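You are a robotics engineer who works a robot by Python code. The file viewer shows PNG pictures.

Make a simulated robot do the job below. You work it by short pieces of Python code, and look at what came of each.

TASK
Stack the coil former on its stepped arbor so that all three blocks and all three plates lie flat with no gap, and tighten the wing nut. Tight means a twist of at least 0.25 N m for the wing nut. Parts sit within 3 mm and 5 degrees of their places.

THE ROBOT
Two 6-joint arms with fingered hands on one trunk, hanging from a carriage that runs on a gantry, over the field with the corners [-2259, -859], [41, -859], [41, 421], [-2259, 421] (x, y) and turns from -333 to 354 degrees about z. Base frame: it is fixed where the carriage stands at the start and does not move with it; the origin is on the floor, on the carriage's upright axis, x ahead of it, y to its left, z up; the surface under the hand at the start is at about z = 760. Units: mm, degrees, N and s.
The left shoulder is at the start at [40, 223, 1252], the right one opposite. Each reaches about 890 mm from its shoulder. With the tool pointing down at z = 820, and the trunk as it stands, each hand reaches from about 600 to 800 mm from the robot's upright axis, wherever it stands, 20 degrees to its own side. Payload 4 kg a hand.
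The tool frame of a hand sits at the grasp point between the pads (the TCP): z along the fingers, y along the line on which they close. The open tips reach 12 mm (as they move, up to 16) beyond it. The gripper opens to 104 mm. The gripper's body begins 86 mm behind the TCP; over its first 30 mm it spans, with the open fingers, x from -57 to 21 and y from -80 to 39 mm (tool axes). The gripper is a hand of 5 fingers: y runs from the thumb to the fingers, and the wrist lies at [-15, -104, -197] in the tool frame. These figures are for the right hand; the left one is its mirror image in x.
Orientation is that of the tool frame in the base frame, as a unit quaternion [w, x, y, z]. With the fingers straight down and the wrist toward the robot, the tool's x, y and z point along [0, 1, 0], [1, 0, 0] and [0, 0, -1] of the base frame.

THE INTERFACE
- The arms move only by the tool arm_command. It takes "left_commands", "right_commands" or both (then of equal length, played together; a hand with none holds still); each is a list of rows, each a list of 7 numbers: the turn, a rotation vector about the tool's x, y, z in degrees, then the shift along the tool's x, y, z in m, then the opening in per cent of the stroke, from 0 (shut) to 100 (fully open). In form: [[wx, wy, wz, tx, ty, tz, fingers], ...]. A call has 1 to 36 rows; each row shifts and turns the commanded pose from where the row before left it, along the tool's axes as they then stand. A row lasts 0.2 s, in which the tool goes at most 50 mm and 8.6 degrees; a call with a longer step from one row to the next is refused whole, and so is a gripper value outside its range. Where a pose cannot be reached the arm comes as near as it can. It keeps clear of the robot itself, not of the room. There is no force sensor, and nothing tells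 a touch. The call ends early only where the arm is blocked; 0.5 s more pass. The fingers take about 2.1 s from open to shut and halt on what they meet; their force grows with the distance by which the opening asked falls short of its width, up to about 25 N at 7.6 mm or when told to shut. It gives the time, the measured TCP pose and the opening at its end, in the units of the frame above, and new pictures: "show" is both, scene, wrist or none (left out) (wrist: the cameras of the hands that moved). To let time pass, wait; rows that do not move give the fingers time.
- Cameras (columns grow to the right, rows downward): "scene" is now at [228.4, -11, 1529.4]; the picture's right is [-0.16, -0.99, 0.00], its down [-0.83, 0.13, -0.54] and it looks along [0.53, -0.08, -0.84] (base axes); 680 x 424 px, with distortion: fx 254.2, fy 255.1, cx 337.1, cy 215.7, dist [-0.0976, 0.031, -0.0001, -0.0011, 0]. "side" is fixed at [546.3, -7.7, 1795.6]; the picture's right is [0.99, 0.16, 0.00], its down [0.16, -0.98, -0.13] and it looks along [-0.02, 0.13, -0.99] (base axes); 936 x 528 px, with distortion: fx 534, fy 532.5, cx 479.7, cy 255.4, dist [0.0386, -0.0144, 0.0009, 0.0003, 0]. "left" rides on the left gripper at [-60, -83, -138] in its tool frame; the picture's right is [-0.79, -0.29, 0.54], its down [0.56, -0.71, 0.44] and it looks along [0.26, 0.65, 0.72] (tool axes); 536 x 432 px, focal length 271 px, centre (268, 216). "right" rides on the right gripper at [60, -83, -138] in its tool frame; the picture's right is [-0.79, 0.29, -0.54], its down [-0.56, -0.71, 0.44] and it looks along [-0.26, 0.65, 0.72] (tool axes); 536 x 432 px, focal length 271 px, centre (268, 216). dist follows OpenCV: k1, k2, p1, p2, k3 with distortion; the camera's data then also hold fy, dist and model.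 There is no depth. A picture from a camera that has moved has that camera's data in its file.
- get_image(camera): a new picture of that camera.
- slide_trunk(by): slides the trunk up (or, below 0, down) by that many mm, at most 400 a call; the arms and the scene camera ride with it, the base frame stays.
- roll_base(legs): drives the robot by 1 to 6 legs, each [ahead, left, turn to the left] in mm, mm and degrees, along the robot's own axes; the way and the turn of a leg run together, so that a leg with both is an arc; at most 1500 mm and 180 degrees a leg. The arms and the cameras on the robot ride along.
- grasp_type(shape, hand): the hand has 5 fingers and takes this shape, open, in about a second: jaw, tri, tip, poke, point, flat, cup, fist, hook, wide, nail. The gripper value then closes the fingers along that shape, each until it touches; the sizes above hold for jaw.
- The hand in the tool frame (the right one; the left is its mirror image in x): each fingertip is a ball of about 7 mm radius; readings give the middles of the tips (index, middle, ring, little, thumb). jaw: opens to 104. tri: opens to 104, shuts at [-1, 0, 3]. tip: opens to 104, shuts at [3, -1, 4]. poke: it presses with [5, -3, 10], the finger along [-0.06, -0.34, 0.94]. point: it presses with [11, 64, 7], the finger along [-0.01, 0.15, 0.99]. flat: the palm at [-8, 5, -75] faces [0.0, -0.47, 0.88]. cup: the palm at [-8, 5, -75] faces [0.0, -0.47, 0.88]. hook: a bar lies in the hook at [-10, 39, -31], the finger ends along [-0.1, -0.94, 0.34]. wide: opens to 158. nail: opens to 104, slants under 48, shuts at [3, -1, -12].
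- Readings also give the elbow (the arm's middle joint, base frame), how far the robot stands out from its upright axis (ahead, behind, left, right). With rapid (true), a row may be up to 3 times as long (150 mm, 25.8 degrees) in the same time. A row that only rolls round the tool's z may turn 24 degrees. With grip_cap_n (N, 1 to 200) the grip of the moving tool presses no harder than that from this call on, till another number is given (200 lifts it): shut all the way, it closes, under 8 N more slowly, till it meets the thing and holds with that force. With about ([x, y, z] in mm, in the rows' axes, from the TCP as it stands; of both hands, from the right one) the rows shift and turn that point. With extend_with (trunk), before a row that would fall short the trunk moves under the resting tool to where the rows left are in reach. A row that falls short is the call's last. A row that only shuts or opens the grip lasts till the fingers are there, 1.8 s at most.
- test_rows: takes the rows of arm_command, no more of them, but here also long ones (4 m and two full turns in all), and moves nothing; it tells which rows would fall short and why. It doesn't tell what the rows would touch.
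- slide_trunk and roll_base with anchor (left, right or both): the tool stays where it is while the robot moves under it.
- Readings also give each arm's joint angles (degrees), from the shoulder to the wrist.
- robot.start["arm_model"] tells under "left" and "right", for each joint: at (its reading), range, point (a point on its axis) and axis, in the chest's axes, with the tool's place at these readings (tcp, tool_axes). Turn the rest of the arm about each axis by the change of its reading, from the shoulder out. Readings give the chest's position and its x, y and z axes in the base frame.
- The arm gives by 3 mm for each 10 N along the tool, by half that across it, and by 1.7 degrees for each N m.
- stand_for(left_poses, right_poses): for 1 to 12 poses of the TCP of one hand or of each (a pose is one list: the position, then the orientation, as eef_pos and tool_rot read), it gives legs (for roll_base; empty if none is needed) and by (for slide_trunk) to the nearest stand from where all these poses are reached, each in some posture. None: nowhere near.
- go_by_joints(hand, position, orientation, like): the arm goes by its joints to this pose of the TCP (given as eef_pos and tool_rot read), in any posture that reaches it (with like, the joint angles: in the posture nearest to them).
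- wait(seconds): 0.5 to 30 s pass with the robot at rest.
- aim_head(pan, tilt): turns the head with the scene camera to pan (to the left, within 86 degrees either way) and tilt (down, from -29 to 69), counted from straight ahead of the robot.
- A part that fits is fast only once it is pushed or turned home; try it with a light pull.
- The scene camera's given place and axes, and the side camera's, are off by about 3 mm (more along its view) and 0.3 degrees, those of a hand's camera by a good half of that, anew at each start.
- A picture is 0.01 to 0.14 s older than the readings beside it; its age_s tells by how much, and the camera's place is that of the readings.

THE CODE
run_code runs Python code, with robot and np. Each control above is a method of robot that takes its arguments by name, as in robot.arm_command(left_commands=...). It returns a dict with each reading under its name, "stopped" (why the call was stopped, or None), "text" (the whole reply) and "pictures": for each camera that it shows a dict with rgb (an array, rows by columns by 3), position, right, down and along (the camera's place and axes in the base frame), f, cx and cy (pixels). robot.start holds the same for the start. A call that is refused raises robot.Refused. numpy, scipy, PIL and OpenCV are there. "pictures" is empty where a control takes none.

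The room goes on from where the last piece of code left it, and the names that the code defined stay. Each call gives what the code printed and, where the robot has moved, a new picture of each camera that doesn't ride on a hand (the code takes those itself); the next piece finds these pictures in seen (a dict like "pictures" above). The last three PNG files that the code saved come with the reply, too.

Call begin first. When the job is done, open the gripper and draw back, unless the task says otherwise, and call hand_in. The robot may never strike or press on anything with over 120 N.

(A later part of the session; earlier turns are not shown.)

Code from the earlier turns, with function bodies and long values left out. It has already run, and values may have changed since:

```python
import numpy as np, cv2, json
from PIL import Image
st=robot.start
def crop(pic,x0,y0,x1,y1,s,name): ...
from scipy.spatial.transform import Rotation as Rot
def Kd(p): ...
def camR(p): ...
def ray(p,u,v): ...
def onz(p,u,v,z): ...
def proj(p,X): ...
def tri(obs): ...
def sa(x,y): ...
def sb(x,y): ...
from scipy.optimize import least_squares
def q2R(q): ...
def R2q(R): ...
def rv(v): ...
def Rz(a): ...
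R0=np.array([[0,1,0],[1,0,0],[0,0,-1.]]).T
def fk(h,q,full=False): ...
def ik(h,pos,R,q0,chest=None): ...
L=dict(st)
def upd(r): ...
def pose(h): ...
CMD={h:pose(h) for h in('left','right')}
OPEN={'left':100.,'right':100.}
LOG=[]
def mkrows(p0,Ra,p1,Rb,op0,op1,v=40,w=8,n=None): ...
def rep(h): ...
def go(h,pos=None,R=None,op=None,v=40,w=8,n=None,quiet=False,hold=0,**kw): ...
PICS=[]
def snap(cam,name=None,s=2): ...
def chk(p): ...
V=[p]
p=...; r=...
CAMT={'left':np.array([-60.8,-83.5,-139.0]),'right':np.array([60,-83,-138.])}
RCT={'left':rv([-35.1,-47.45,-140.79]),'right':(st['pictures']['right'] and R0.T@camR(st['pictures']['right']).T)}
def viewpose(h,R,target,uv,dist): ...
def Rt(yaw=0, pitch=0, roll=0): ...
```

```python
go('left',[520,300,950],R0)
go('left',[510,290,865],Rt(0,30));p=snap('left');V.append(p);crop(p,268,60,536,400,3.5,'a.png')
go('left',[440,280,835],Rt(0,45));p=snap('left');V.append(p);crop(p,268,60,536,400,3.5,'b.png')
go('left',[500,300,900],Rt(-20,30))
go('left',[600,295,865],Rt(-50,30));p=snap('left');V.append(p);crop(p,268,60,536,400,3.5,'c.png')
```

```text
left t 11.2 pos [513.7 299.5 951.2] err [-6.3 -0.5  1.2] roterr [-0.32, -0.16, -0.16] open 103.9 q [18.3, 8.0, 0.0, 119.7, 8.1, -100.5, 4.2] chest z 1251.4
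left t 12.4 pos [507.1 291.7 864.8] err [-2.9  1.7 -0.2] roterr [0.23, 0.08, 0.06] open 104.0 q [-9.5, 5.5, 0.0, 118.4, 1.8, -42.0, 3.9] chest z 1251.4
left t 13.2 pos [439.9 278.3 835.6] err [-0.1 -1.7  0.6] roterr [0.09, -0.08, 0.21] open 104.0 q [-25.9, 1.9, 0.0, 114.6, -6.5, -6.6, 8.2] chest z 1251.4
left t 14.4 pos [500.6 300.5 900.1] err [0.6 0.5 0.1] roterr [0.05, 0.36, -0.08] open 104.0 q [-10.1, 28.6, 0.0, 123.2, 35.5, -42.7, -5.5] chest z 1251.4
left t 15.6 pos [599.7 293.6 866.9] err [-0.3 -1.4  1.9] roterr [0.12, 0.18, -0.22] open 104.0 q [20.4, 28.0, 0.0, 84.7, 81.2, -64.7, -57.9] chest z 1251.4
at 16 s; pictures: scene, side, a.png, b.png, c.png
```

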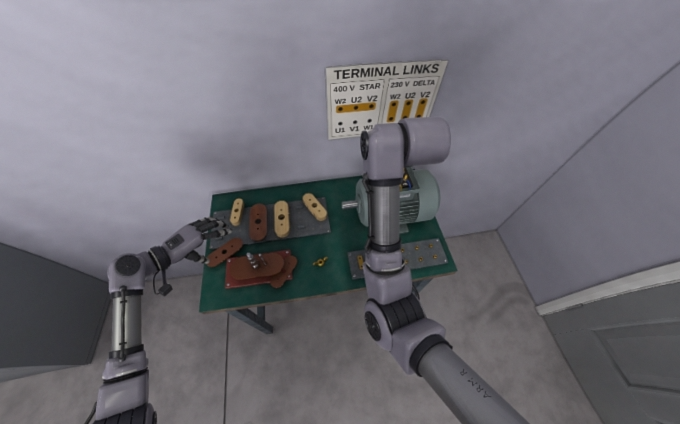

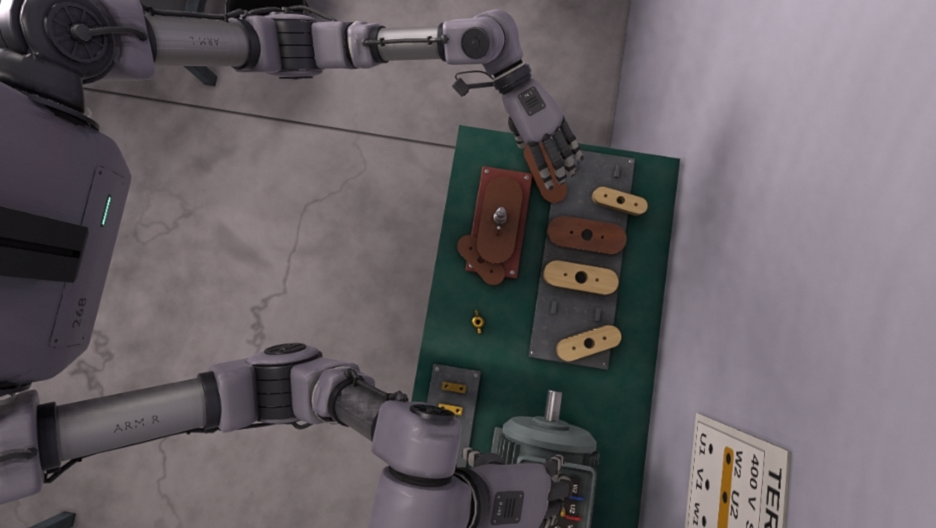

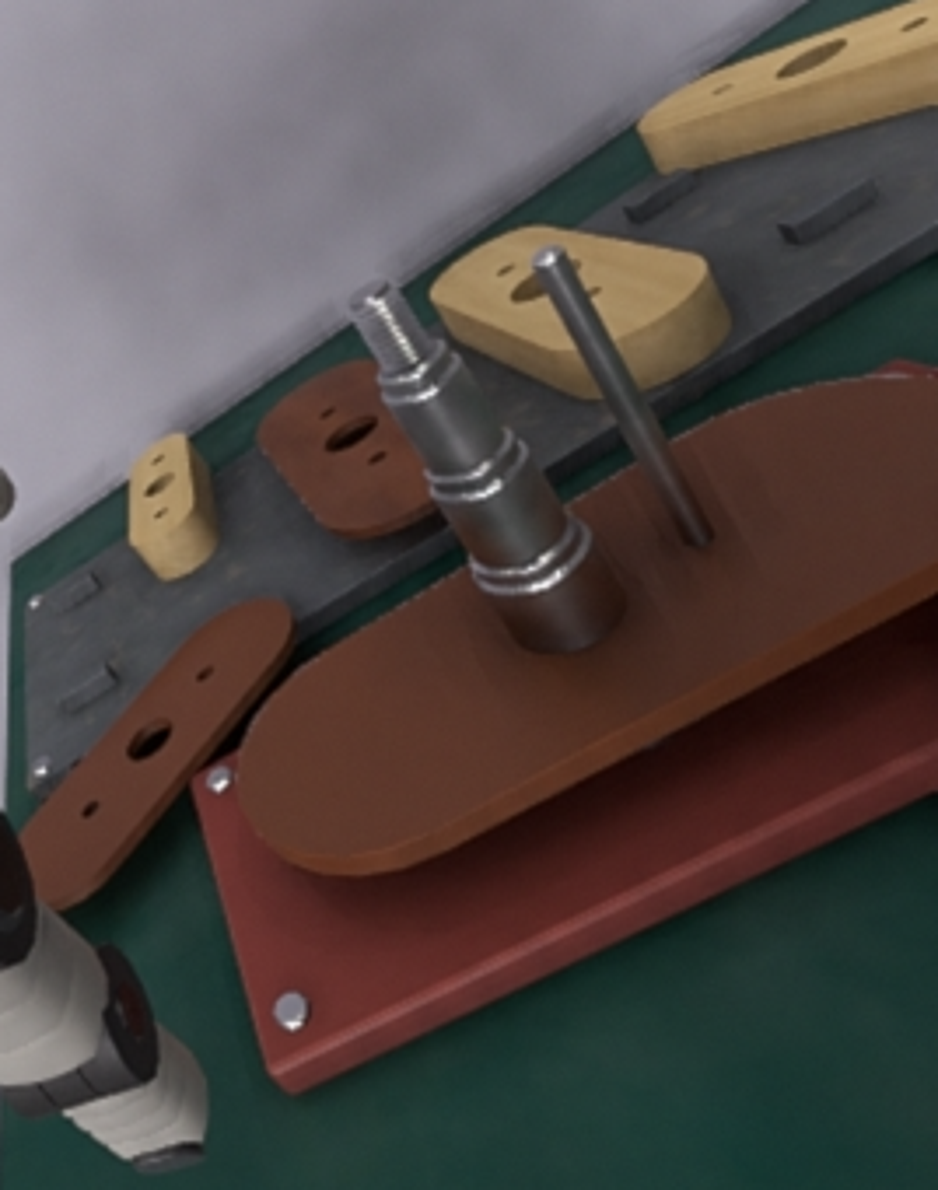

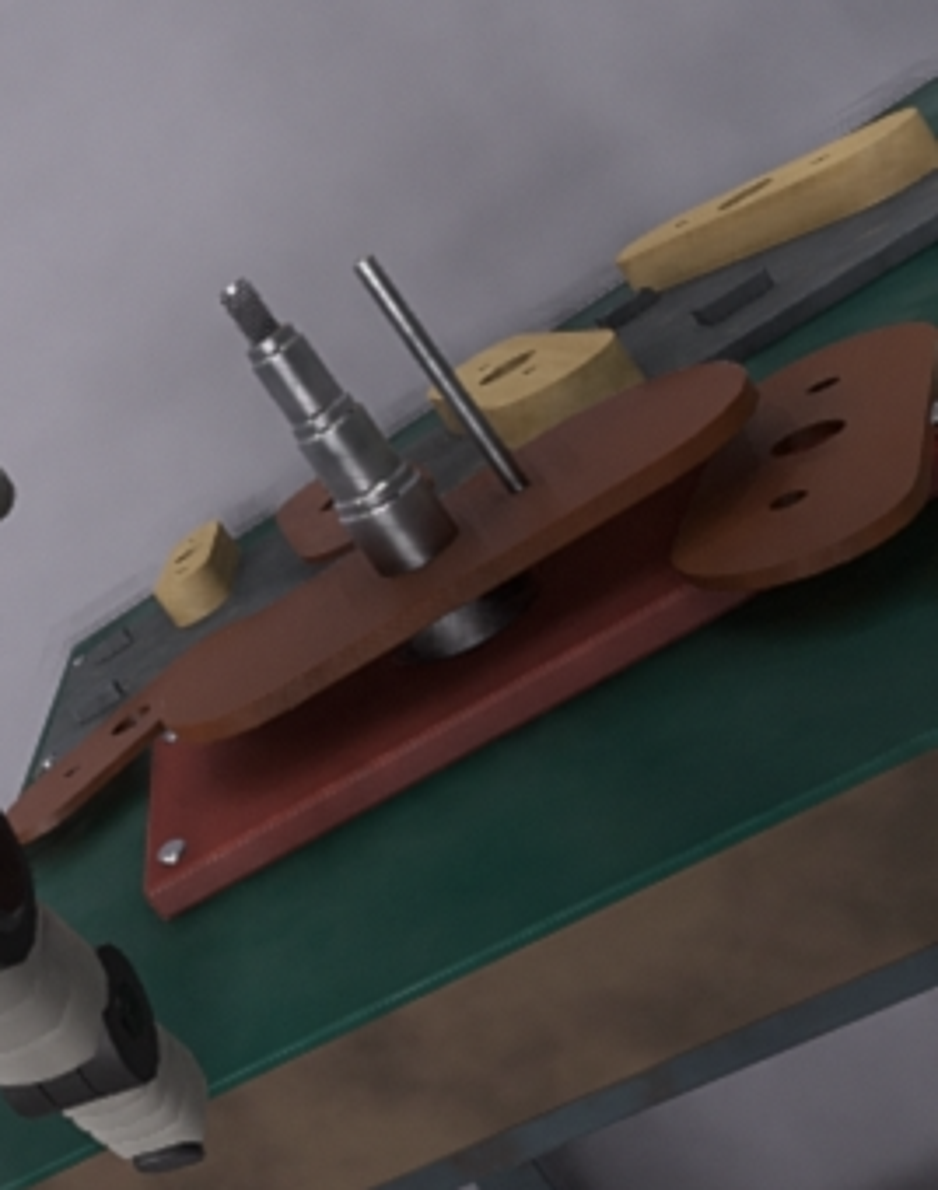

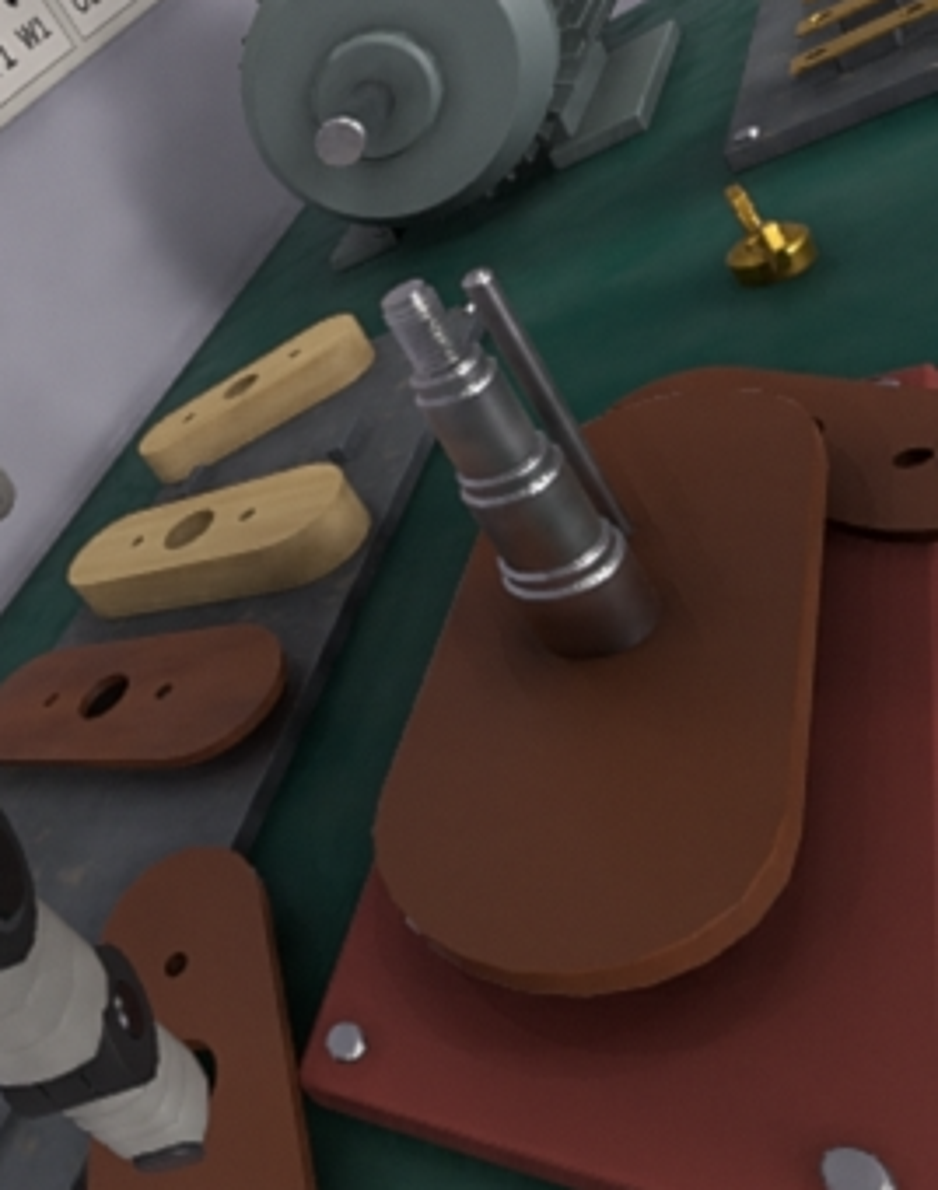

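```python
def f2(x,y): return ((x+.5)/2-.5,(y+.5)/2-.5)
def f35(x,y): return (268+(x+.5)/3.5-.5,60+(y+.5)/3.5-.5)
O={0:(f2,dict(sfl=(703,684),sbl=(647,569),sbr=(908,415),sfr=(1026,523),pin=(828,461),arb=(765,483),B1f=(747,273),B1c=(768,294),B1n=(791,317),P1f=(659,343),P1c=(676,366),P1n=(693,390),B2f=(849,168),B2c=(891,169),B2n=(937,171),B3f=(564,350),B3c=(572,373),B3n=(579,398),P2f=(626,507),P2c=(607,541),P2n=(586,577),P3f=(968,458),P3c=(972,510),P3n=(969,564),rnr=(1059,217),rfr=(903,139),rnl=(548,546))),
2:(f2,dict(B1f=(835,293),B1c=(876,328),B1n=(922,368),P1f=(696,395),P1c=(725,432),P1n=(756,475),B3f=(558,399),B3c=(568,434),B3n=(579,474),B2f=(997,130),P2f=(653,660),sbl=(690,780),arb=(1028,832))),
3:(f2,dict(B2f=(673,303),B2c=(722,291),B2n=(778,279),B1f=(617,464),B1c=(660,485),B1n=(709,511),P1c=(581,627),P1n=(624,663),B3n=(461,731),sbr=(958,615),rnr=(946,290),rfl=(363,801),rfr=(707,259))),
4:(f2,dict(B2f=(578,299),B2c=(611,290),B2n=(647,281),B1c=(556,429),B1n=(584,443),P3f=(796,522),P3n=(853,635),sbr=(726,499),sfr=(874,569),sbl=(552,790),pin=(663,596),arb=(608,654),P2c=(497,773),P2n=(489,835),rnr=(755,288),rnl=(433,806),rfl=(346,669),rfr=(612,266))),
5:(f35,dict(sfl=(291,1011),sbl=(219,779),pin=(547,258),arb=(368,296),pinb=(698,538),P2f=(205,674),P2c=(148,739),P2n=(90,809),B3f=(157,459),B3c=(159,485),B3n=(161,514),P1f=(327,413),P1c=(350,434),P1n=(377,458),B1f=(505,270),B2f=(722,90),B2c=(811,59),B2n=(914,24),rfl=(35,603),rnl=(42,768))),
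6:(f35,dict(sfl=(171,850),pin=(365,262),arb=(232,286),P3f=(823,384),P3c=(808,437),P3n=(789,498),pinb=(518,487),B2c=(745,193),B1c=(507,367),P2n=(70,772),P2c=(123,724))),
7:(f35,dict(sbl=(346,1041),pin=(478,278),arb=(405,297),B1f=(137,541),B1c=(189,529),B1n=(247,515),P1f=(51,700),P1c=(104,696),P1n=(164,691),P2f=(176,964),P3n=(913,457),B2f=(188,417),B2c=(240,386),B2n=(293,353)))}
names=sorted({k for i in O for k in O[i][1]})
X0={k:tri([(V[i],*O[i][0](*O[i][1][k])) for i in O if k in O[i][1]])[0] for k in names}
def toolest(p):
    h=p['cam'];pos,R=p['pose']
    Rc=camR(p).T@RCT[h].T; pc=p['position']-Rc@CAMT[h]
    Rm=Rot.from_matrix([R,Rc]).mean().as_matrix()
    return (pos+pc)/2,Rm
T0={i:toolest(V[i]) for i in O}
def pcam(c,Rc,X,f=270.6):
    Y=(np.atleast_2d(X)-c)@Rc; return np.c_[268+f*Y[:,0]/Y[:,2],216+f*Y[:,1]/Y[:,2]]
def res(x):
    ct=CAMT['left']+x[:3];Rct=RCT['left']@rv(x[3:6]);r=[x[:3]/2,x[3:6]/.25];o=6
    X={k:x[6+6*len(O)+3*j:9+6*len(O)+3*j] for j,k in enumerate(names)}
    for i in O:
        dp,dr=x[o:o+3],x[o+3:o+6];o+=6;r+=[dp/.6,dr/.1]
        R=rv(dr)@T0[i][1];c=T0[i][0]+dp+R@ct
        ks=list(O[i][1]);uv=np.array([O[i][0](*O[i][1][k]) for k in ks])
        r.append((pcam(c,R@Rct,np.array([X[k] for k in ks]))-uv).ravel()/.35)
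    return np.concatenate(r)
x=np.r_[np.zeros(6+6*len(O)),np.concatenate([X0[k] for k in names])]
s=least_squares(res,x,loss='soft_l1');x=s.x
print('mount',x[:3],x[3:6].round(2).tolist(),'rms',np.sqrt(np.mean(s.fun**2)))
print(x[6:6+6*len(O)].reshape(-1,6).round(2).tolist())
LM={k:x[6+6*len(O)+3*j:9+6*len(O)+3*j] for j,k in enumerate(names)}
for k in names: print(k,LM[k])
for k in('B1','B2','B3','P1','P2','P3'): print(k,np.linalg.norm(LM[k+'f']-LM[k+'n']))
BAx=x
```

```text
mount [ 0.8 -1.1 -1.1] [0.05, 0.28, 0.04] rms 0.698020701864656
[[0.04, -0.42, -0.32, 0.0, 0.01, -0.0], [0.25, 0.27, -0.18, -0.03, 0.0, -0.01], [-0.95, 0.02, 0.11, -0.03, 0.06, 0.07], [0.01, -0.36, -0.2, -0.01, -0.09, 0.01], [-0.86, -0.16, 0.22, 0.03, 0.04, -0.01], [0.15, 0.1, -0.21, 0.02, 0.05, -0.03], [1.71, 0.65, 1.06, -0.02, -0.06, -0.02]]
B1c [720.2 110.1 788.2]
B1f [750.2 110.1 788.6]
B1n [690.3 110.7 788.2]
B2c [751.5  -9.9 788.2]
B2f [777.9   4.3 788.3]
B2n [724.  -23.  788.5]
B3c [775.  270.2 788.3]
B3f [803.4 266.2 789.3]
B3n [745.6 274.6 787.9]
P1c [721.4 194.4 780. ]
P1f [751.3 194.8 780.4]
P1n [691.5 194.5 780.1]
P2c [624.9 309.5 773.3]
P2f [640.5 284.  773.6]
P2n [608.8 334.8 773.4]
P3c [526.  115.2 774.8]
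P3f [550.2  96.4 774.5]
P3n [503.5 134.  774.5]
arb [551.  195.4 880.1]
pin [550.8 165.8 865.6]
pinb [550.5 166.  793. ]
rfl [791.6 357.3 767.8]
rfr [796.1 -50.8 760. ]
rnl [653.  356.5 768.8]
rnr [652.5 -44.3 768.8]
sbl [591.1 291.1 771.6]
sbr [591.1 100.6 771.1]
sfl [510.5 290.9 772. ]
sfr [507.5 102.5 780.7]
B1 59.89118434288932
B2 60.42510643266747
B3 58.501767460305
P1 59.76725802896762
P2 59.945451963541075
P3 60.00586808277176
at 16 s; pictures: none, as the robot has not moved
```

```python
from scipy.ndimage import map_coordinates, gaussian_filter
CAMT_G=CAMT['left'].copy();RCT_G=RCT['left'].copy()   # mount as the given data have it
CT=CAMT['left']+BAx[:3];RC=RCT['left']@rv(BAx[3:6])
for n,i in enumerate(O):
    d=BAx[6+6*n:12+6*n];R=rv(d[3:])@T0[i][1];V[i]['c']=T0[i][0]+d[:3]+R@CT;V[i]['Rc']=R@RC
def setcam(p):
    t,R=toolest(p);p['c']=t+R@CT;p['Rc']=R@RC;p['t']=t;p['R']=R;return p
setcam(V[1])
def stad(n=96):
    # returns s-sign, angle param: points = (sx*(L/2-W/2)+W/2*cos, W/2*sin)
    A=[];m=n//4
    for a in np.linspace(-90,90,m): A.append((1,np.radians(a)))
    for t in np.linspace(1,-1,m+2)[1:-1]: A.append((t,np.pi/2))
    for a in np.linspace(90,270,m): A.append((-1,np.radians(a)))
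    for t in np.linspace(-1,1,m+2)[1:-1]: A.append((t,-np.pi/2))
    return np.array(A)
SA=stad();CA=np.linspace(0,2*np.pi,20,endpoint=False)
def partpts(pp,Rp,dim,c,holes=True,both=False):
    # pp: centre of the top face; dim: L,W,T,D,d
    Ln,W,T,D,d=dim
    n=np.c_[np.cos(SA[:,1]),np.sin(SA[:,1]),0*SA[:,1]]
    P=np.c_[SA[:,0]*(Ln-W)/2,0*n[:,0],0*n[:,0]]+n*W/2
    cl=Rp.T@(c-pp);face=((cl-P)*n).sum(1)>0
    P[face,2]=-T
    N=[n];Ps=[P]
    if holes:
        for x0,dd,k in((0,D,1),(30,d,2),(-30,d,2)):
            a=CA[::k];nn=np.c_[np.cos(a),np.sin(a),0*a];Ps.append(nn*dd/2+[x0,0,0]);N.append(nn)
    P=np.vstack(Ps);N=np.vstack(N);Tn=np.c_[-N[:,1],N[:,0],N[:,2]]
    return P@Rp.T+pp,Tn@Rp.T
def lab(p):
    if 'lab' not in p:
        p['lab']=np.stack([gaussian_filter(p['rgb'][...,k].astype(float),.5) for k in range(3)],-1)
    return p['lab']
def findedges(p,uv,nrm,rng=3,thr=4):
    im=lab(p);s=np.arange(-rng-1,rng+1.01,.25)
    X=uv[:,0,None]+nrm[:,0,None]*s;Y=uv[:,1,None]+nrm[:,1,None]*s
    tx,ty=-nrm[:,1,None],nrm[:,0,None]
    pr=sum(np.stack([map_coordinates(im[...,k],[Y+ty*o,X+tx*o],order=1,mode='nearest') for k in range(3)],-1) for o in(-.7,0,.7))/3
    g=np.linalg.norm(pr[:,4:]-pr[:,:-4],axis=2);ss=s[2:-2]
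    j=np.argmax(g*np.exp(-.5*(ss/(rng*1.2))**2),1);off=np.zeros(len(uv));ok=np.zeros(len(uv),bool)
    for i,k in enumerate(j):
        while 0<k<len(ss)-1 and max(g[i,k-1],g[i,k+1])>g[i,k]: k+=1 if g[i,k+1]>g[i,k-1] else -1
        if 2<=k<len(ss)-2 and g[i,k]>thr:
            sl=slice(max(0,k-4),k+5);w=np.clip(g[i,sl]-.6*g[i,k],0,None);off[i]=(w*ss[sl]).sum()/w.sum();ok[i]=True
    ok&=(uv[:,0]>3)&(uv[:,0]<im.shape[1]-4)&(uv[:,1]>3)&(uv[:,1]<im.shape[0]-4)
    return uv+nrm*off[:,None],ok
HANDOPEN=np.array([(0,175),(170,135),(205,145),(245,165),(277,195),(275,215),(250,230),(235,235),(270,285),(285,315),(315,335),(332,370),(330,397),(305,398),(262,378),(205,345),(150,300),(40,432),(0,432)],np.int32)
def inpoly(poly,uv): return np.array([cv2.pointPolygonTest(np.asarray(poly,np.float32),(float(a),float(b)),False)>=0 for a,b in uv])
def meas(p,P,Tn,c,Rc,rng,masks=None):
    uv=pcam(c,Rc,P);t=pcam(c,Rc,P+Tn*.2)-uv;t/=np.linalg.norm(t,axis=1)[:,None]+1e-9;n=np.c_[-t[:,1],t[:,0]]
    e,ok=findedges(p,uv,n,rng)
    ok&=((P-c)@Rc)[:,2]>20
    for m in (masks if masks is not None else p.get('masks',[HANDOPEN])): ok&=~inpoly(m,uv)
    return e,n,ok
def Rypr(y,a=0,b=0): return Rz(y)@rv([a,b,0])
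def yawof(k): d=LM[k+'f']-LM[k+'n'];return np.degrees(np.arctan2(d[1],d[0]))
PART={k:dict(p=LM[k+'c'].copy(),R=Rz(yawof(k))) for k in('B1','B2','B3','P1','P2','P3')}
for k,d in dict(B1=(142,54,20,23,6.5),B2=(128,44,20,20,6.5),B3=(108,34,20,16,6.5),P1=(150,62,5,23,6.5),P2=(134,52,5,18,6.5),P3=(118,44,5,14,6.5)).items(): PART[k]['dim']=np.array(d,float)
PART['F']=dict(p=np.array([550.8,195.6,793.]),R=Rz(90),dim=np.array([168,76,6,0,0.]))
def overlay(p,items,box=(268,60,536,400),s=3.5,name='a.png',extra=None):
    x0,y0,x1,y1=box
    im=cv2.resize(p['rgb'][y0:y1,x0:x1],None,fx=s,fy=s,interpolation=cv2.INTER_CUBIC)
    if 'c' in p: pj=lambda X:pcam(p['c'],p['Rc'],X);c=p['c']
    else: pj=lambda X:proj(p,X);c=p['position']
    def dots(P,col):
        for u,v in pj(P):
            if abs(u)<3000 and abs(v)<3000: cv2.circle(im,(int(round(((u-x0+.5)*s-.5)*8)),int(round(((v-y0+.5)*s-.5)*8))),9,col,-1,cv2.LINE_AA,3)
    for d in items: dots(partpts(d['p'],d['R'],d['dim'],c,holes=d['dim'][3]>0)[0],(0,255,255))
    if extra is not None: dots(np.array(extra),(255,0,255))
    if name: Image.fromarray(im).save(name)
    return im
overlay(V[0],PART.values(),(260,50,536,360),4,'a.png')
overlay(V[2],PART.values(),(250,40,536,432),3,'b.png')
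overlay(V[6],PART.values(),name='c.png')
```

```text
at 16 s; pictures: a.png, b.png, c.png
```

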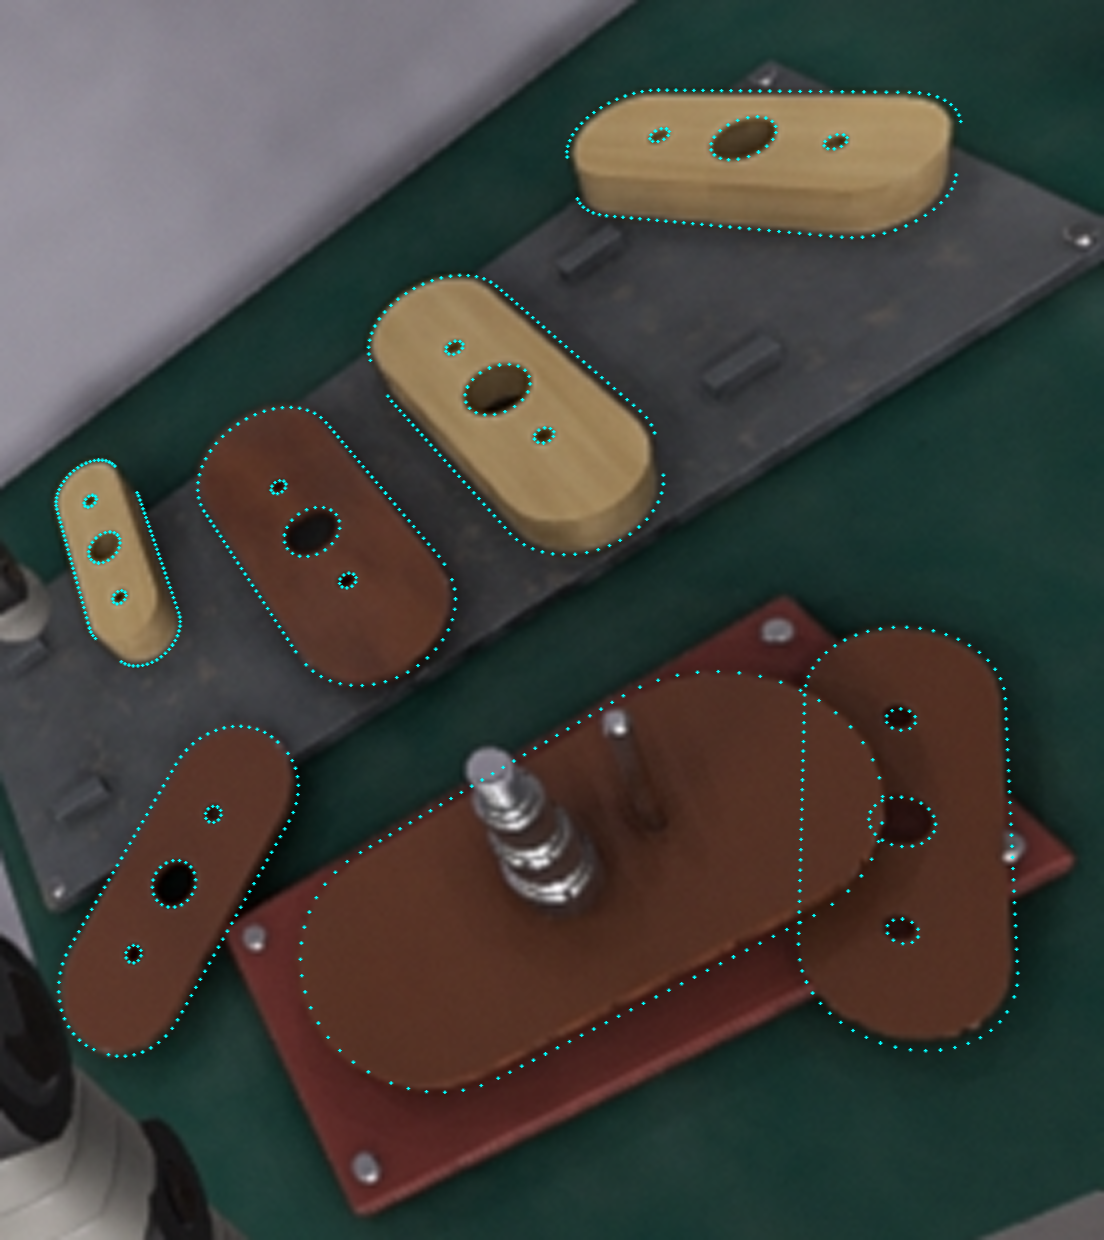

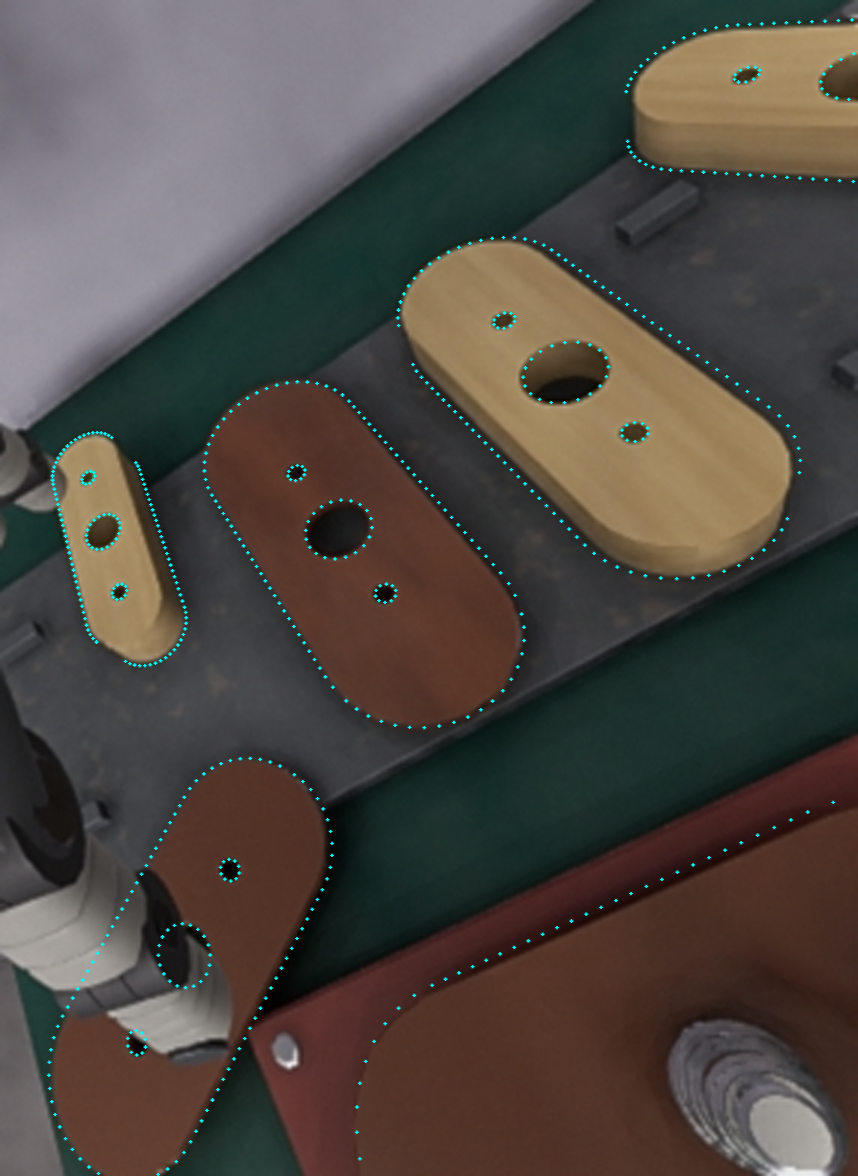

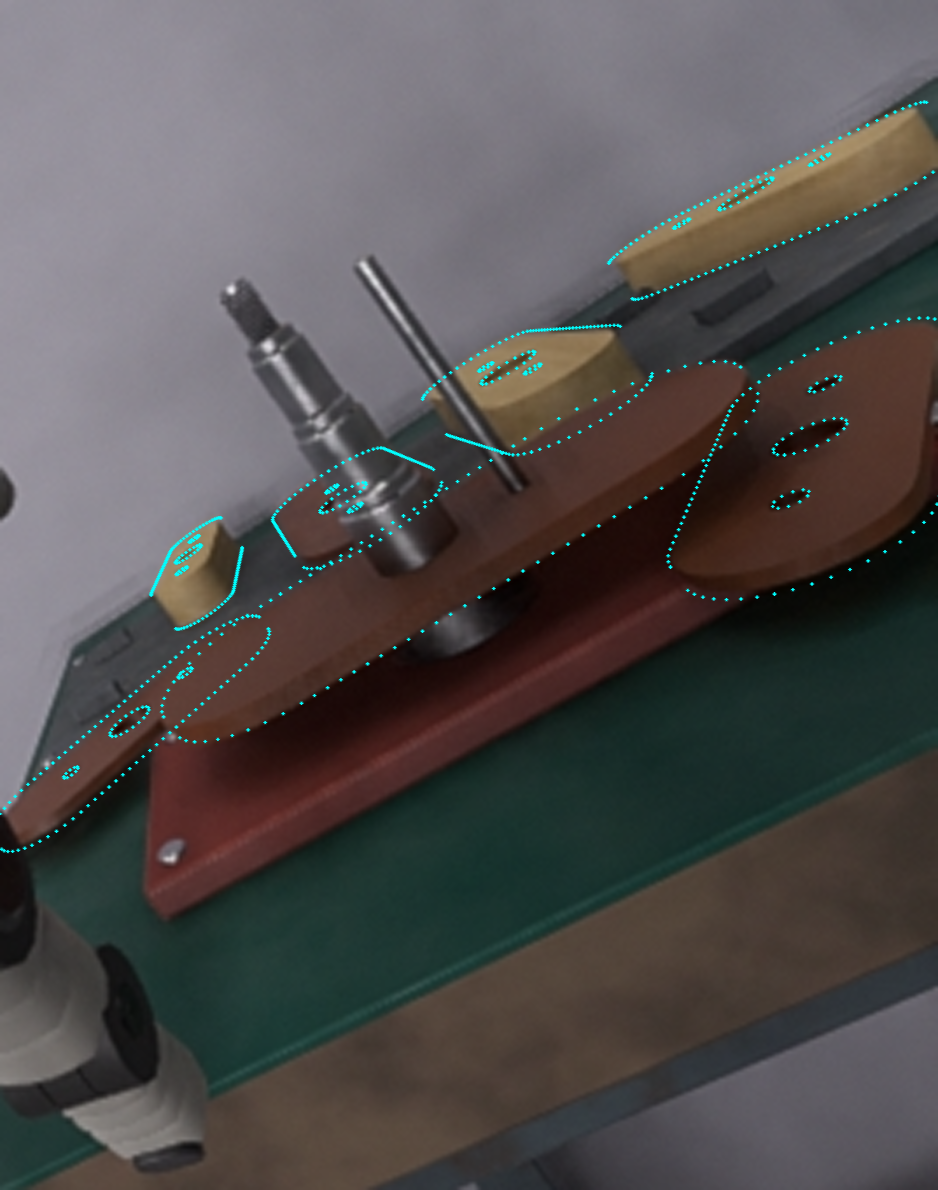

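```python
def look(h,pos,R,name=None,s=2,hold=3,**kw):
    go(h,pos,R,hold=hold,**kw);p=snap(h,name,s)
    if h=='left': setcam(p)
    return p
go('left',[600,280,935],Rt(-50,20))
for i,(pos,R,nm) in enumerate([([620,220,930],Rt(-85,0),None),([590,110,925],Rt(-80,0),None),([590,70,865],Rt(-60,0),'a.png'),([560,170,930],Rt(-25,10),None),([500,250,930],Rt(25,0),None),([600,385,860],Rt(-5,10),'b.png'),([660,350,850],Rt(-50,25),'c.png')]):
    q,e,m=ik('left',pos,R,L['left_joint angles']);print(q,e,m)
    if e>1: continue
    if i in(3,5): go('left',[*CMD['left'][0][:2],935]);go('left',[*pos[:2],935],R)
    V.append(look('left',pos,R,nm))
```

```text
left t 16.4 pos [597.6 283.8 934.5] err [-2.4  3.8 -0.5] roterr [0.09, 0.18, -0.13] open 104.0 q [25.6, 25.7, 0.0, 95.6, 66.0, -77.9, -40.2] chest z 1251.4
[  49.7    6.2    0.    66.4   44.1 -109.4  -71.8] 5.140351036531913e-13 5.596988245164141
left t 18.4 pos [617.8 223.1 932.3] err [-2.2  3.1  2.3] roterr [-0.01, 0.23, 0.04] open 104.0 q [49.7, 6.5, 0.0, 66.8, 44.4, -109.9, -71.4] chest z 1251.4
[  41.3   -7.6    0.    81.    31.8 -109.1  -61.2] 1.6750549554309044e-12 5.89927279215469
left t 19.8 pos [589.6 110.4 925.2] err [-0.4  0.4  0.2] roterr [0.12, -0.1, -0.02] open 104.0 q [41.3, -7.6, 0.0, 81.0, 31.8, -109.2, -61.2] chest z 1251.4
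[ 32.4 -15.1   0.   82.4  16.6 -92.7 -50.2] 1.6195676695431784e-13 7.898068800906126
left t 21.2 pos [584.7  69.9 867.5] err [-5.3 -0.1  2.5] roterr [-0.11, -0.03, -0.09] open 104.0 q [31.9, -15.2, 0.0, 83.5, 16.7, -93.4, -50.1] chest z 1251.4
[ 19.4  -9.2   0.  112.4   9.6 -88.6 -21.8] 8.622794398425472e-14 13.761390115790567
left t 22.1 pos [588.3  70.2 936.6] err [-1.7  0.2  1.6] roterr [-0.11, -0.03, -0.2] open 104.0 q [36.6, -16.5, 0.0, 89.0, 16.1, -102.7, -46.0] chest z 1251.3
left t 23.6 pos [559.5 172.1 938.2] err [-0.5  2.1  3.2] roterr [0.09, 0.17, -0.01] open 104.0 q [19.9, -9.1, 0.0, 113.3, 9.6, -90.1, -21.5] chest z 1251.4
left t 24.5 pos [559.  171.3 932.6] err [-1.   1.3  2.6] roterr [0.05, 0.02, 0.09] open 104.0 q [19.4, -9.2, 0.0, 112.8, 9.5, -89.2, -21.6] chest z 1251.4
[ 16.3 -15.3   0.  115.1 -29.3 -94.3  12.6] 3.0734794670441376e-13 7.677373842544824
left t 25.4 pos [544.  188.5 931.9] err [ 44.  -61.5   1.9] roterr [-0.29, -7.85, -38.29] open 104.0 q [17.6, -11.4, 0.0, 115.1, -0.1, -89.3, -13.8] chest z 1251.4
[ 17.1  21.1   0.   94.3  24.4 -64.2  -3.4] 6.384819612787431e-13 44.118590662655535
left t 25.9 pos [545.  190.5 935.3] err [ 45.  -59.5   0.3] roterr [-0.19, -7.92, -38.21] open 104.0 q [17.9, -11.1, 0.0, 115.5, 0.1, -90.1, -13.8] chest z 1251.4
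left t 27.5 pos [704.1 236.1 951.4] err [ 104.1 -148.9   16.4] roterr [-0.07, -7.93, -38.22] open 104.0 q [43.1, 9.4, 0.0, 74.8, 43.0, -76.0, -42.7] chest z 1251.4
left t 28.6 pos [716.5 232.1 879.6] err [ 116.5 -152.9   19.6] roterr [-0.07, -7.94, -38.18] open 104.0 q [42.8, 8.1, 0.0, 62.5, 44.7, -66.5, -51.5] chest z 1251.4
[ 40.3  25.6   0.   52.9  77.1 -71.3 -72.4] 8.294080068044903e-13 43.73588715423675
left t 29.7 pos [726.3 206.4 878.2] err [  66.3 -143.6   28.2] roterr [4.68, -1.48, -12.41] open 104.0 q [65.6, 9.4, 0.0, 18.3, 62.9, -69.2, -88.6] chest z 1250.6
at 30 s; pictures: scene, side, a.png, b.png, c.png
```

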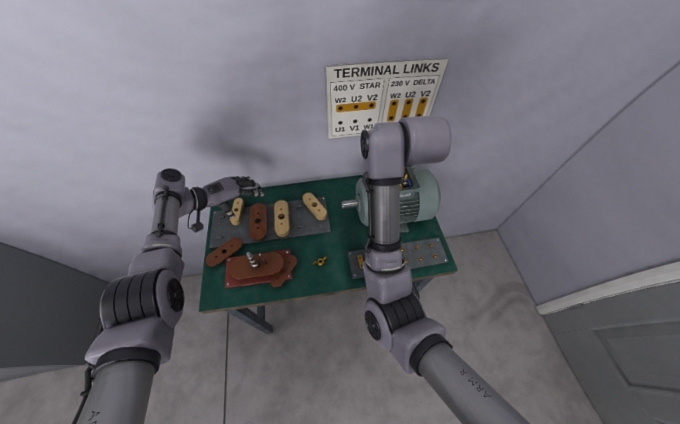

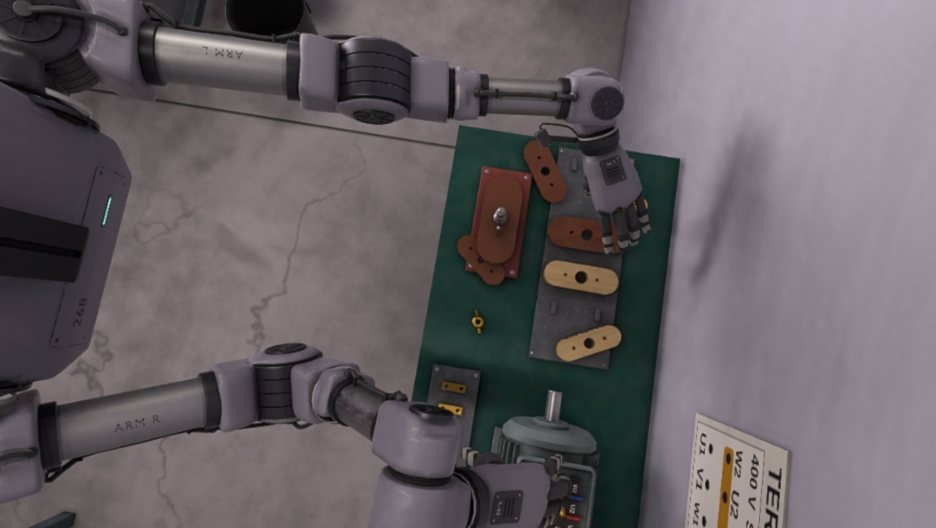

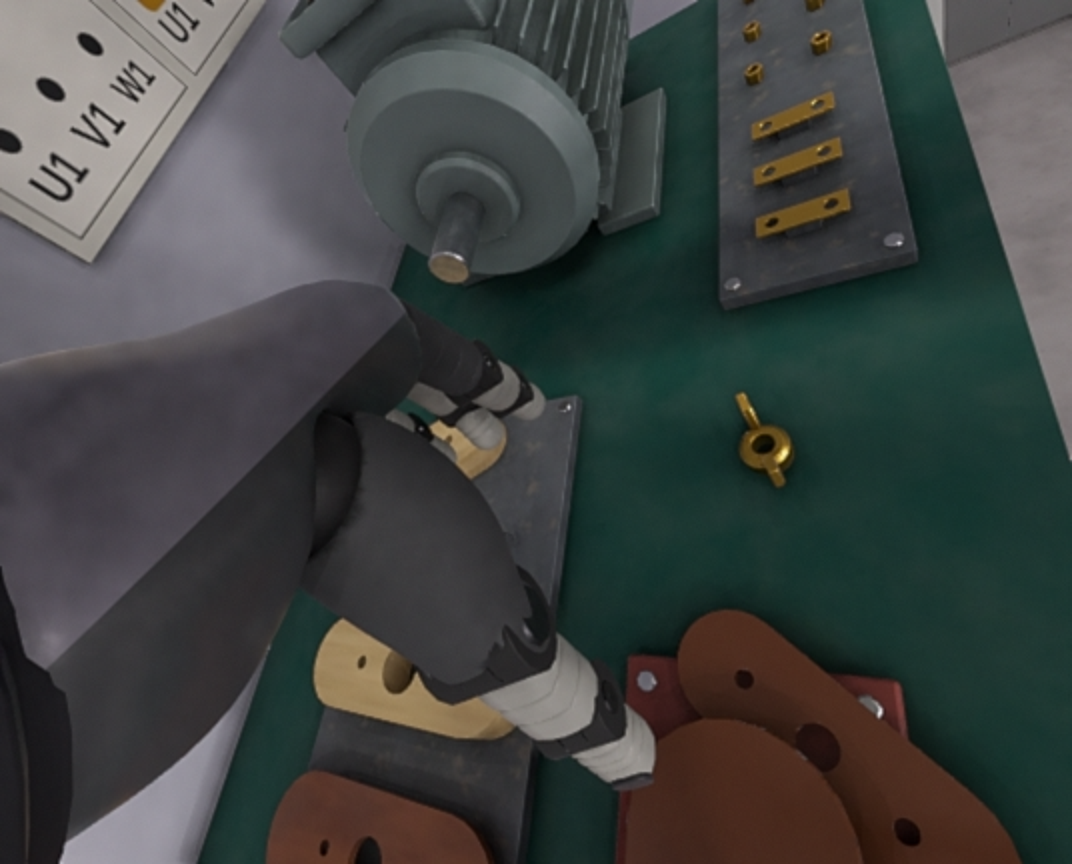

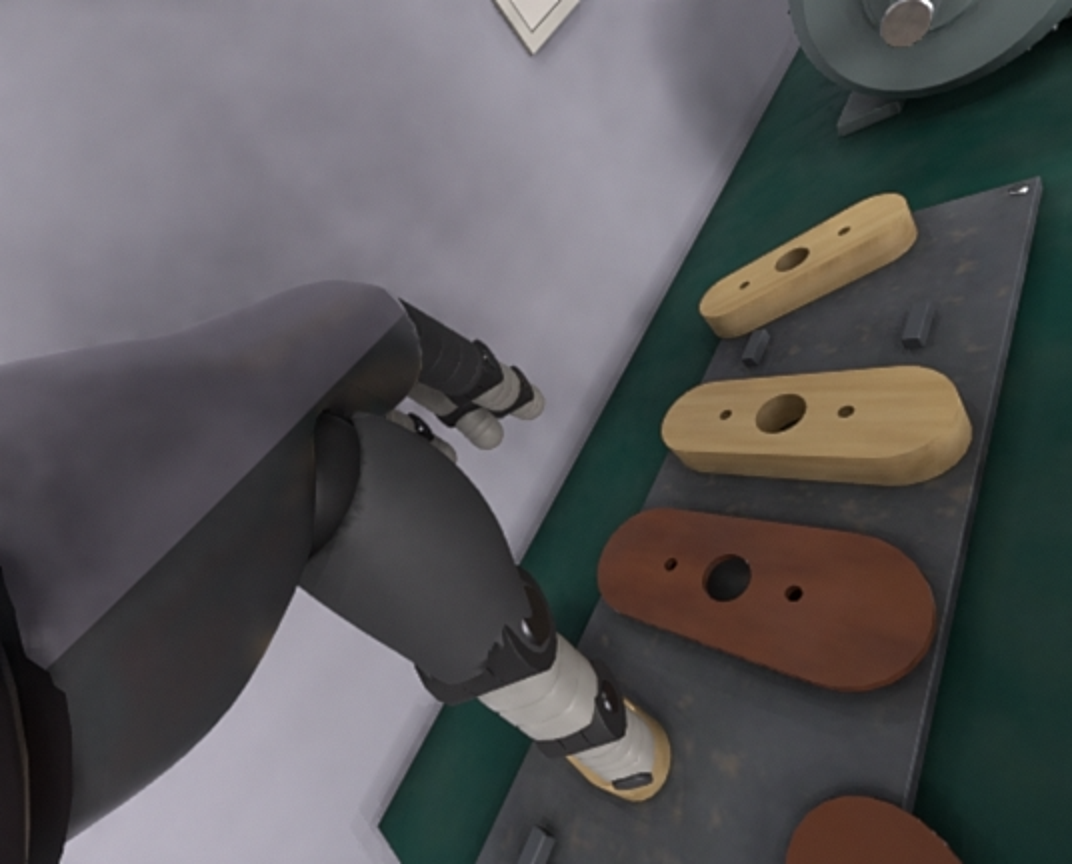

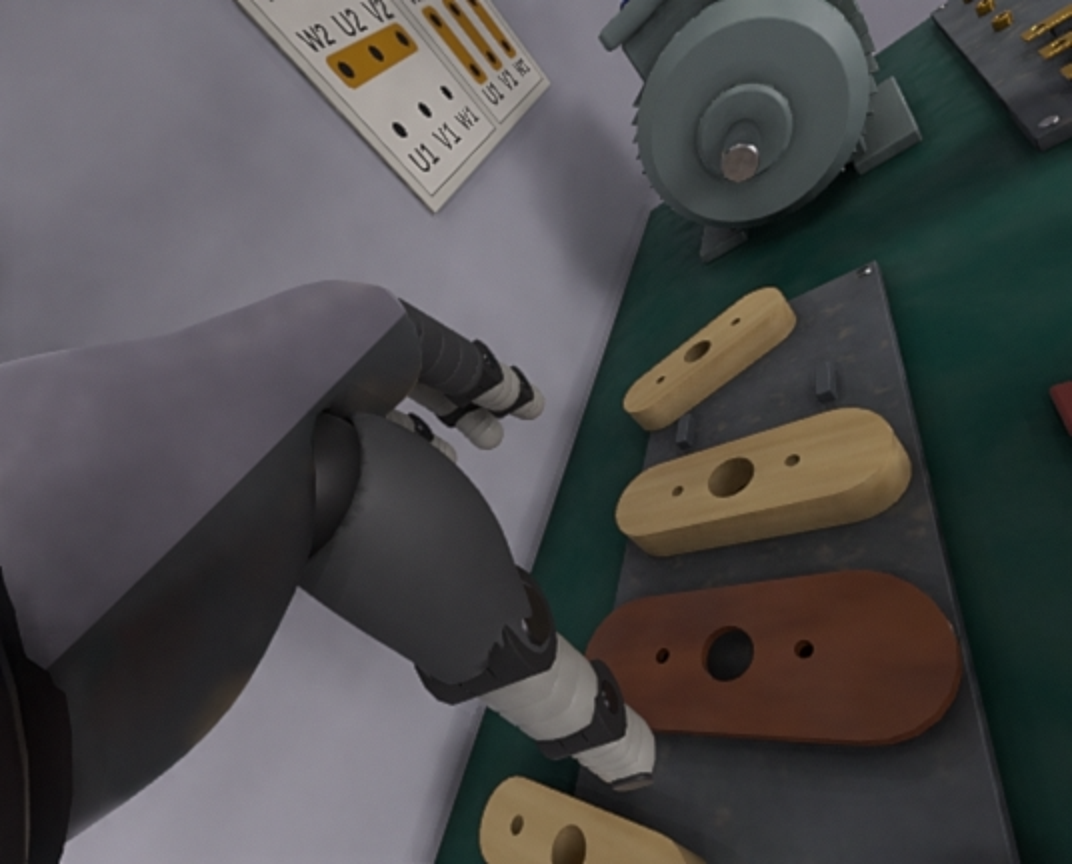

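```python
for k in(-5,-1): print(LOG[k][3]['text'].split('left_eef_pos')[0], [ (a,b) for a,b in LOG[k][3].items() if a not in st])
print(L['text'])
CMD['left']=pose('left')
rows=mkrows(*CMD['left'],np.array([620,260,940.]),Rt(-30,0),100,100)
t=robot.test_rows(left_commands=rows);print(t)
rows=mkrows(*CMD['left'],np.array([920,260,940.]),Rt(-30,0),100,100)
t=robot.test_rows(left_commands=rows);print(t)
```

```text
time: 25.4
 [("left joints allow a turn about the tool's z of", [70.0, 0.0]), ('left hand out of reach, approached as far as the arm can', "row 2 (row 2: the arm would meet the robot's body; short by 5.0 mm and 3.0 degrees)")]
time: 29.7
 [("left joints allow a turn about the tool's z of", [0.0, 0.0]), ('left hand out of reach, approached as far as the arm can', 'row 3 (row 3: the arm is stretched; short by 5.0 mm and 3.0 degrees)')]
time: 29.7
left_eef_pos: [726.3, 206.4, 878.2]
left_tool_rot: [0.177, 0.955, 0.227, 0.077]
left_opening: 104.0
left_shape: jaw
left_fingertips: [[-12.2, 58.6, 3.4], [10.0, 58.9, 4.6], [31.4, 58.9, -0.2], [54.7, 54.3, -17.9], [0.2, -59.3, 1.9]]
left_joint angles: [65.6, 9.4, 0.0, 18.3, 62.9, -69.2, -88.6]
left_elbow: [360.8, 280.3, 1137.5]
left hand out of reach, approached as far as the arm can: row 3 (row 3: the arm is stretched; short by 5.0 mm and 3.0 degrees)
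right_eef_pos: [614.3, -174.0, 1067.4]
right_tool_rot: [0.0, 0.707, 0.707, 0.0]
right_opening: 103.4
right_shape: jaw
right_fingertips: [[11.1, 58.4, 3.2], [-9.7, 58.7, 3.8], [-30.5, 59.2, 0.6], [-55.0, 55.1, -17.8], [0.0, -59.2, 2.5]]
right_joint angles: [45.8, -16.4, 0.0, 96.2, -16.8, -104.7, -1.8]
right_elbow: [298.1, -126.2, 1043.0]
left joints allow a turn about the tool's z of: [0.0, 0.0]
trunk travel left (down, up): [-425.0, 375.0]
robot x, y, heading: [-1.7, 0.1, -0.1]
stands out: [802.0, 94.0, 417.0, 292.0]
chest position: [-0.8, -0.2, 1250.6]
chest axes: [[1.0, 0.0001, -0.0001], [-0.0001, 1.0, 0.0], [0.0001, 0.0, 1.0]]
head pan, tilt: [-9.1, 57.6]
{'stopped': None, 'text': 'every row is in reach\nleft fingertips at the last pose, as now bent (base frame): [[664.0, 218.0, 938.0], [675.0, 236.0, 937.0], [686.0, 254.0, 941.0], [694.0, 277.0, 958.0], [568.0, 286.0, 938.0]]', 'every row is in reach': '', 'left fingertips at the last pose, as now bent (base frame)': [[664.0, 218.0, 938.0], [675.0, 236.0, 937.0], [686.0, 254.0, 941.0], [694.0, 277.0, 958.0], [568.0, 286.0, 938.0]], 'pictures': {}}
{'stopped': None, 'text': 'left hand would fall short: row 1, 2, 3, 4, 5, 6 (row 1: the arm is stretched; short by 34.0 mm and 6.0 degrees; no clear posture reaches the last pose from here; with extend_with the robot looks for a place from which the rows are in reach)\nleft fingertips at the last pose, as now bent (base frame): [[964.0, 219.0, 938.0], [975.0, 237.0, 937.0], [986.0, 255.0, 941.0], [994.0, 278.0, 959.0], [868.0, 287.0, 939.0]]', 'left hand would fall short': 'row 1, 2, 3, 4, 5, 6 (row 1: the arm is stretched; short by 34.0 mm and 6.0 degrees; no clear posture reaches the last pose from here; with extend_with the robot looks for a place from which the rows are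 in reach)', 'left fingertips at the last pose, as now bent (base frame)': [[964.0, 219.0, 938.0], [975.0, 237.0, 937.0], [986.0, 255.0, 941.0], [994.0, 278.0, 959.0], [868.0, 287.0, 939.0]], 'pictures': {}}
at 30 s; pictures: scene, side
```

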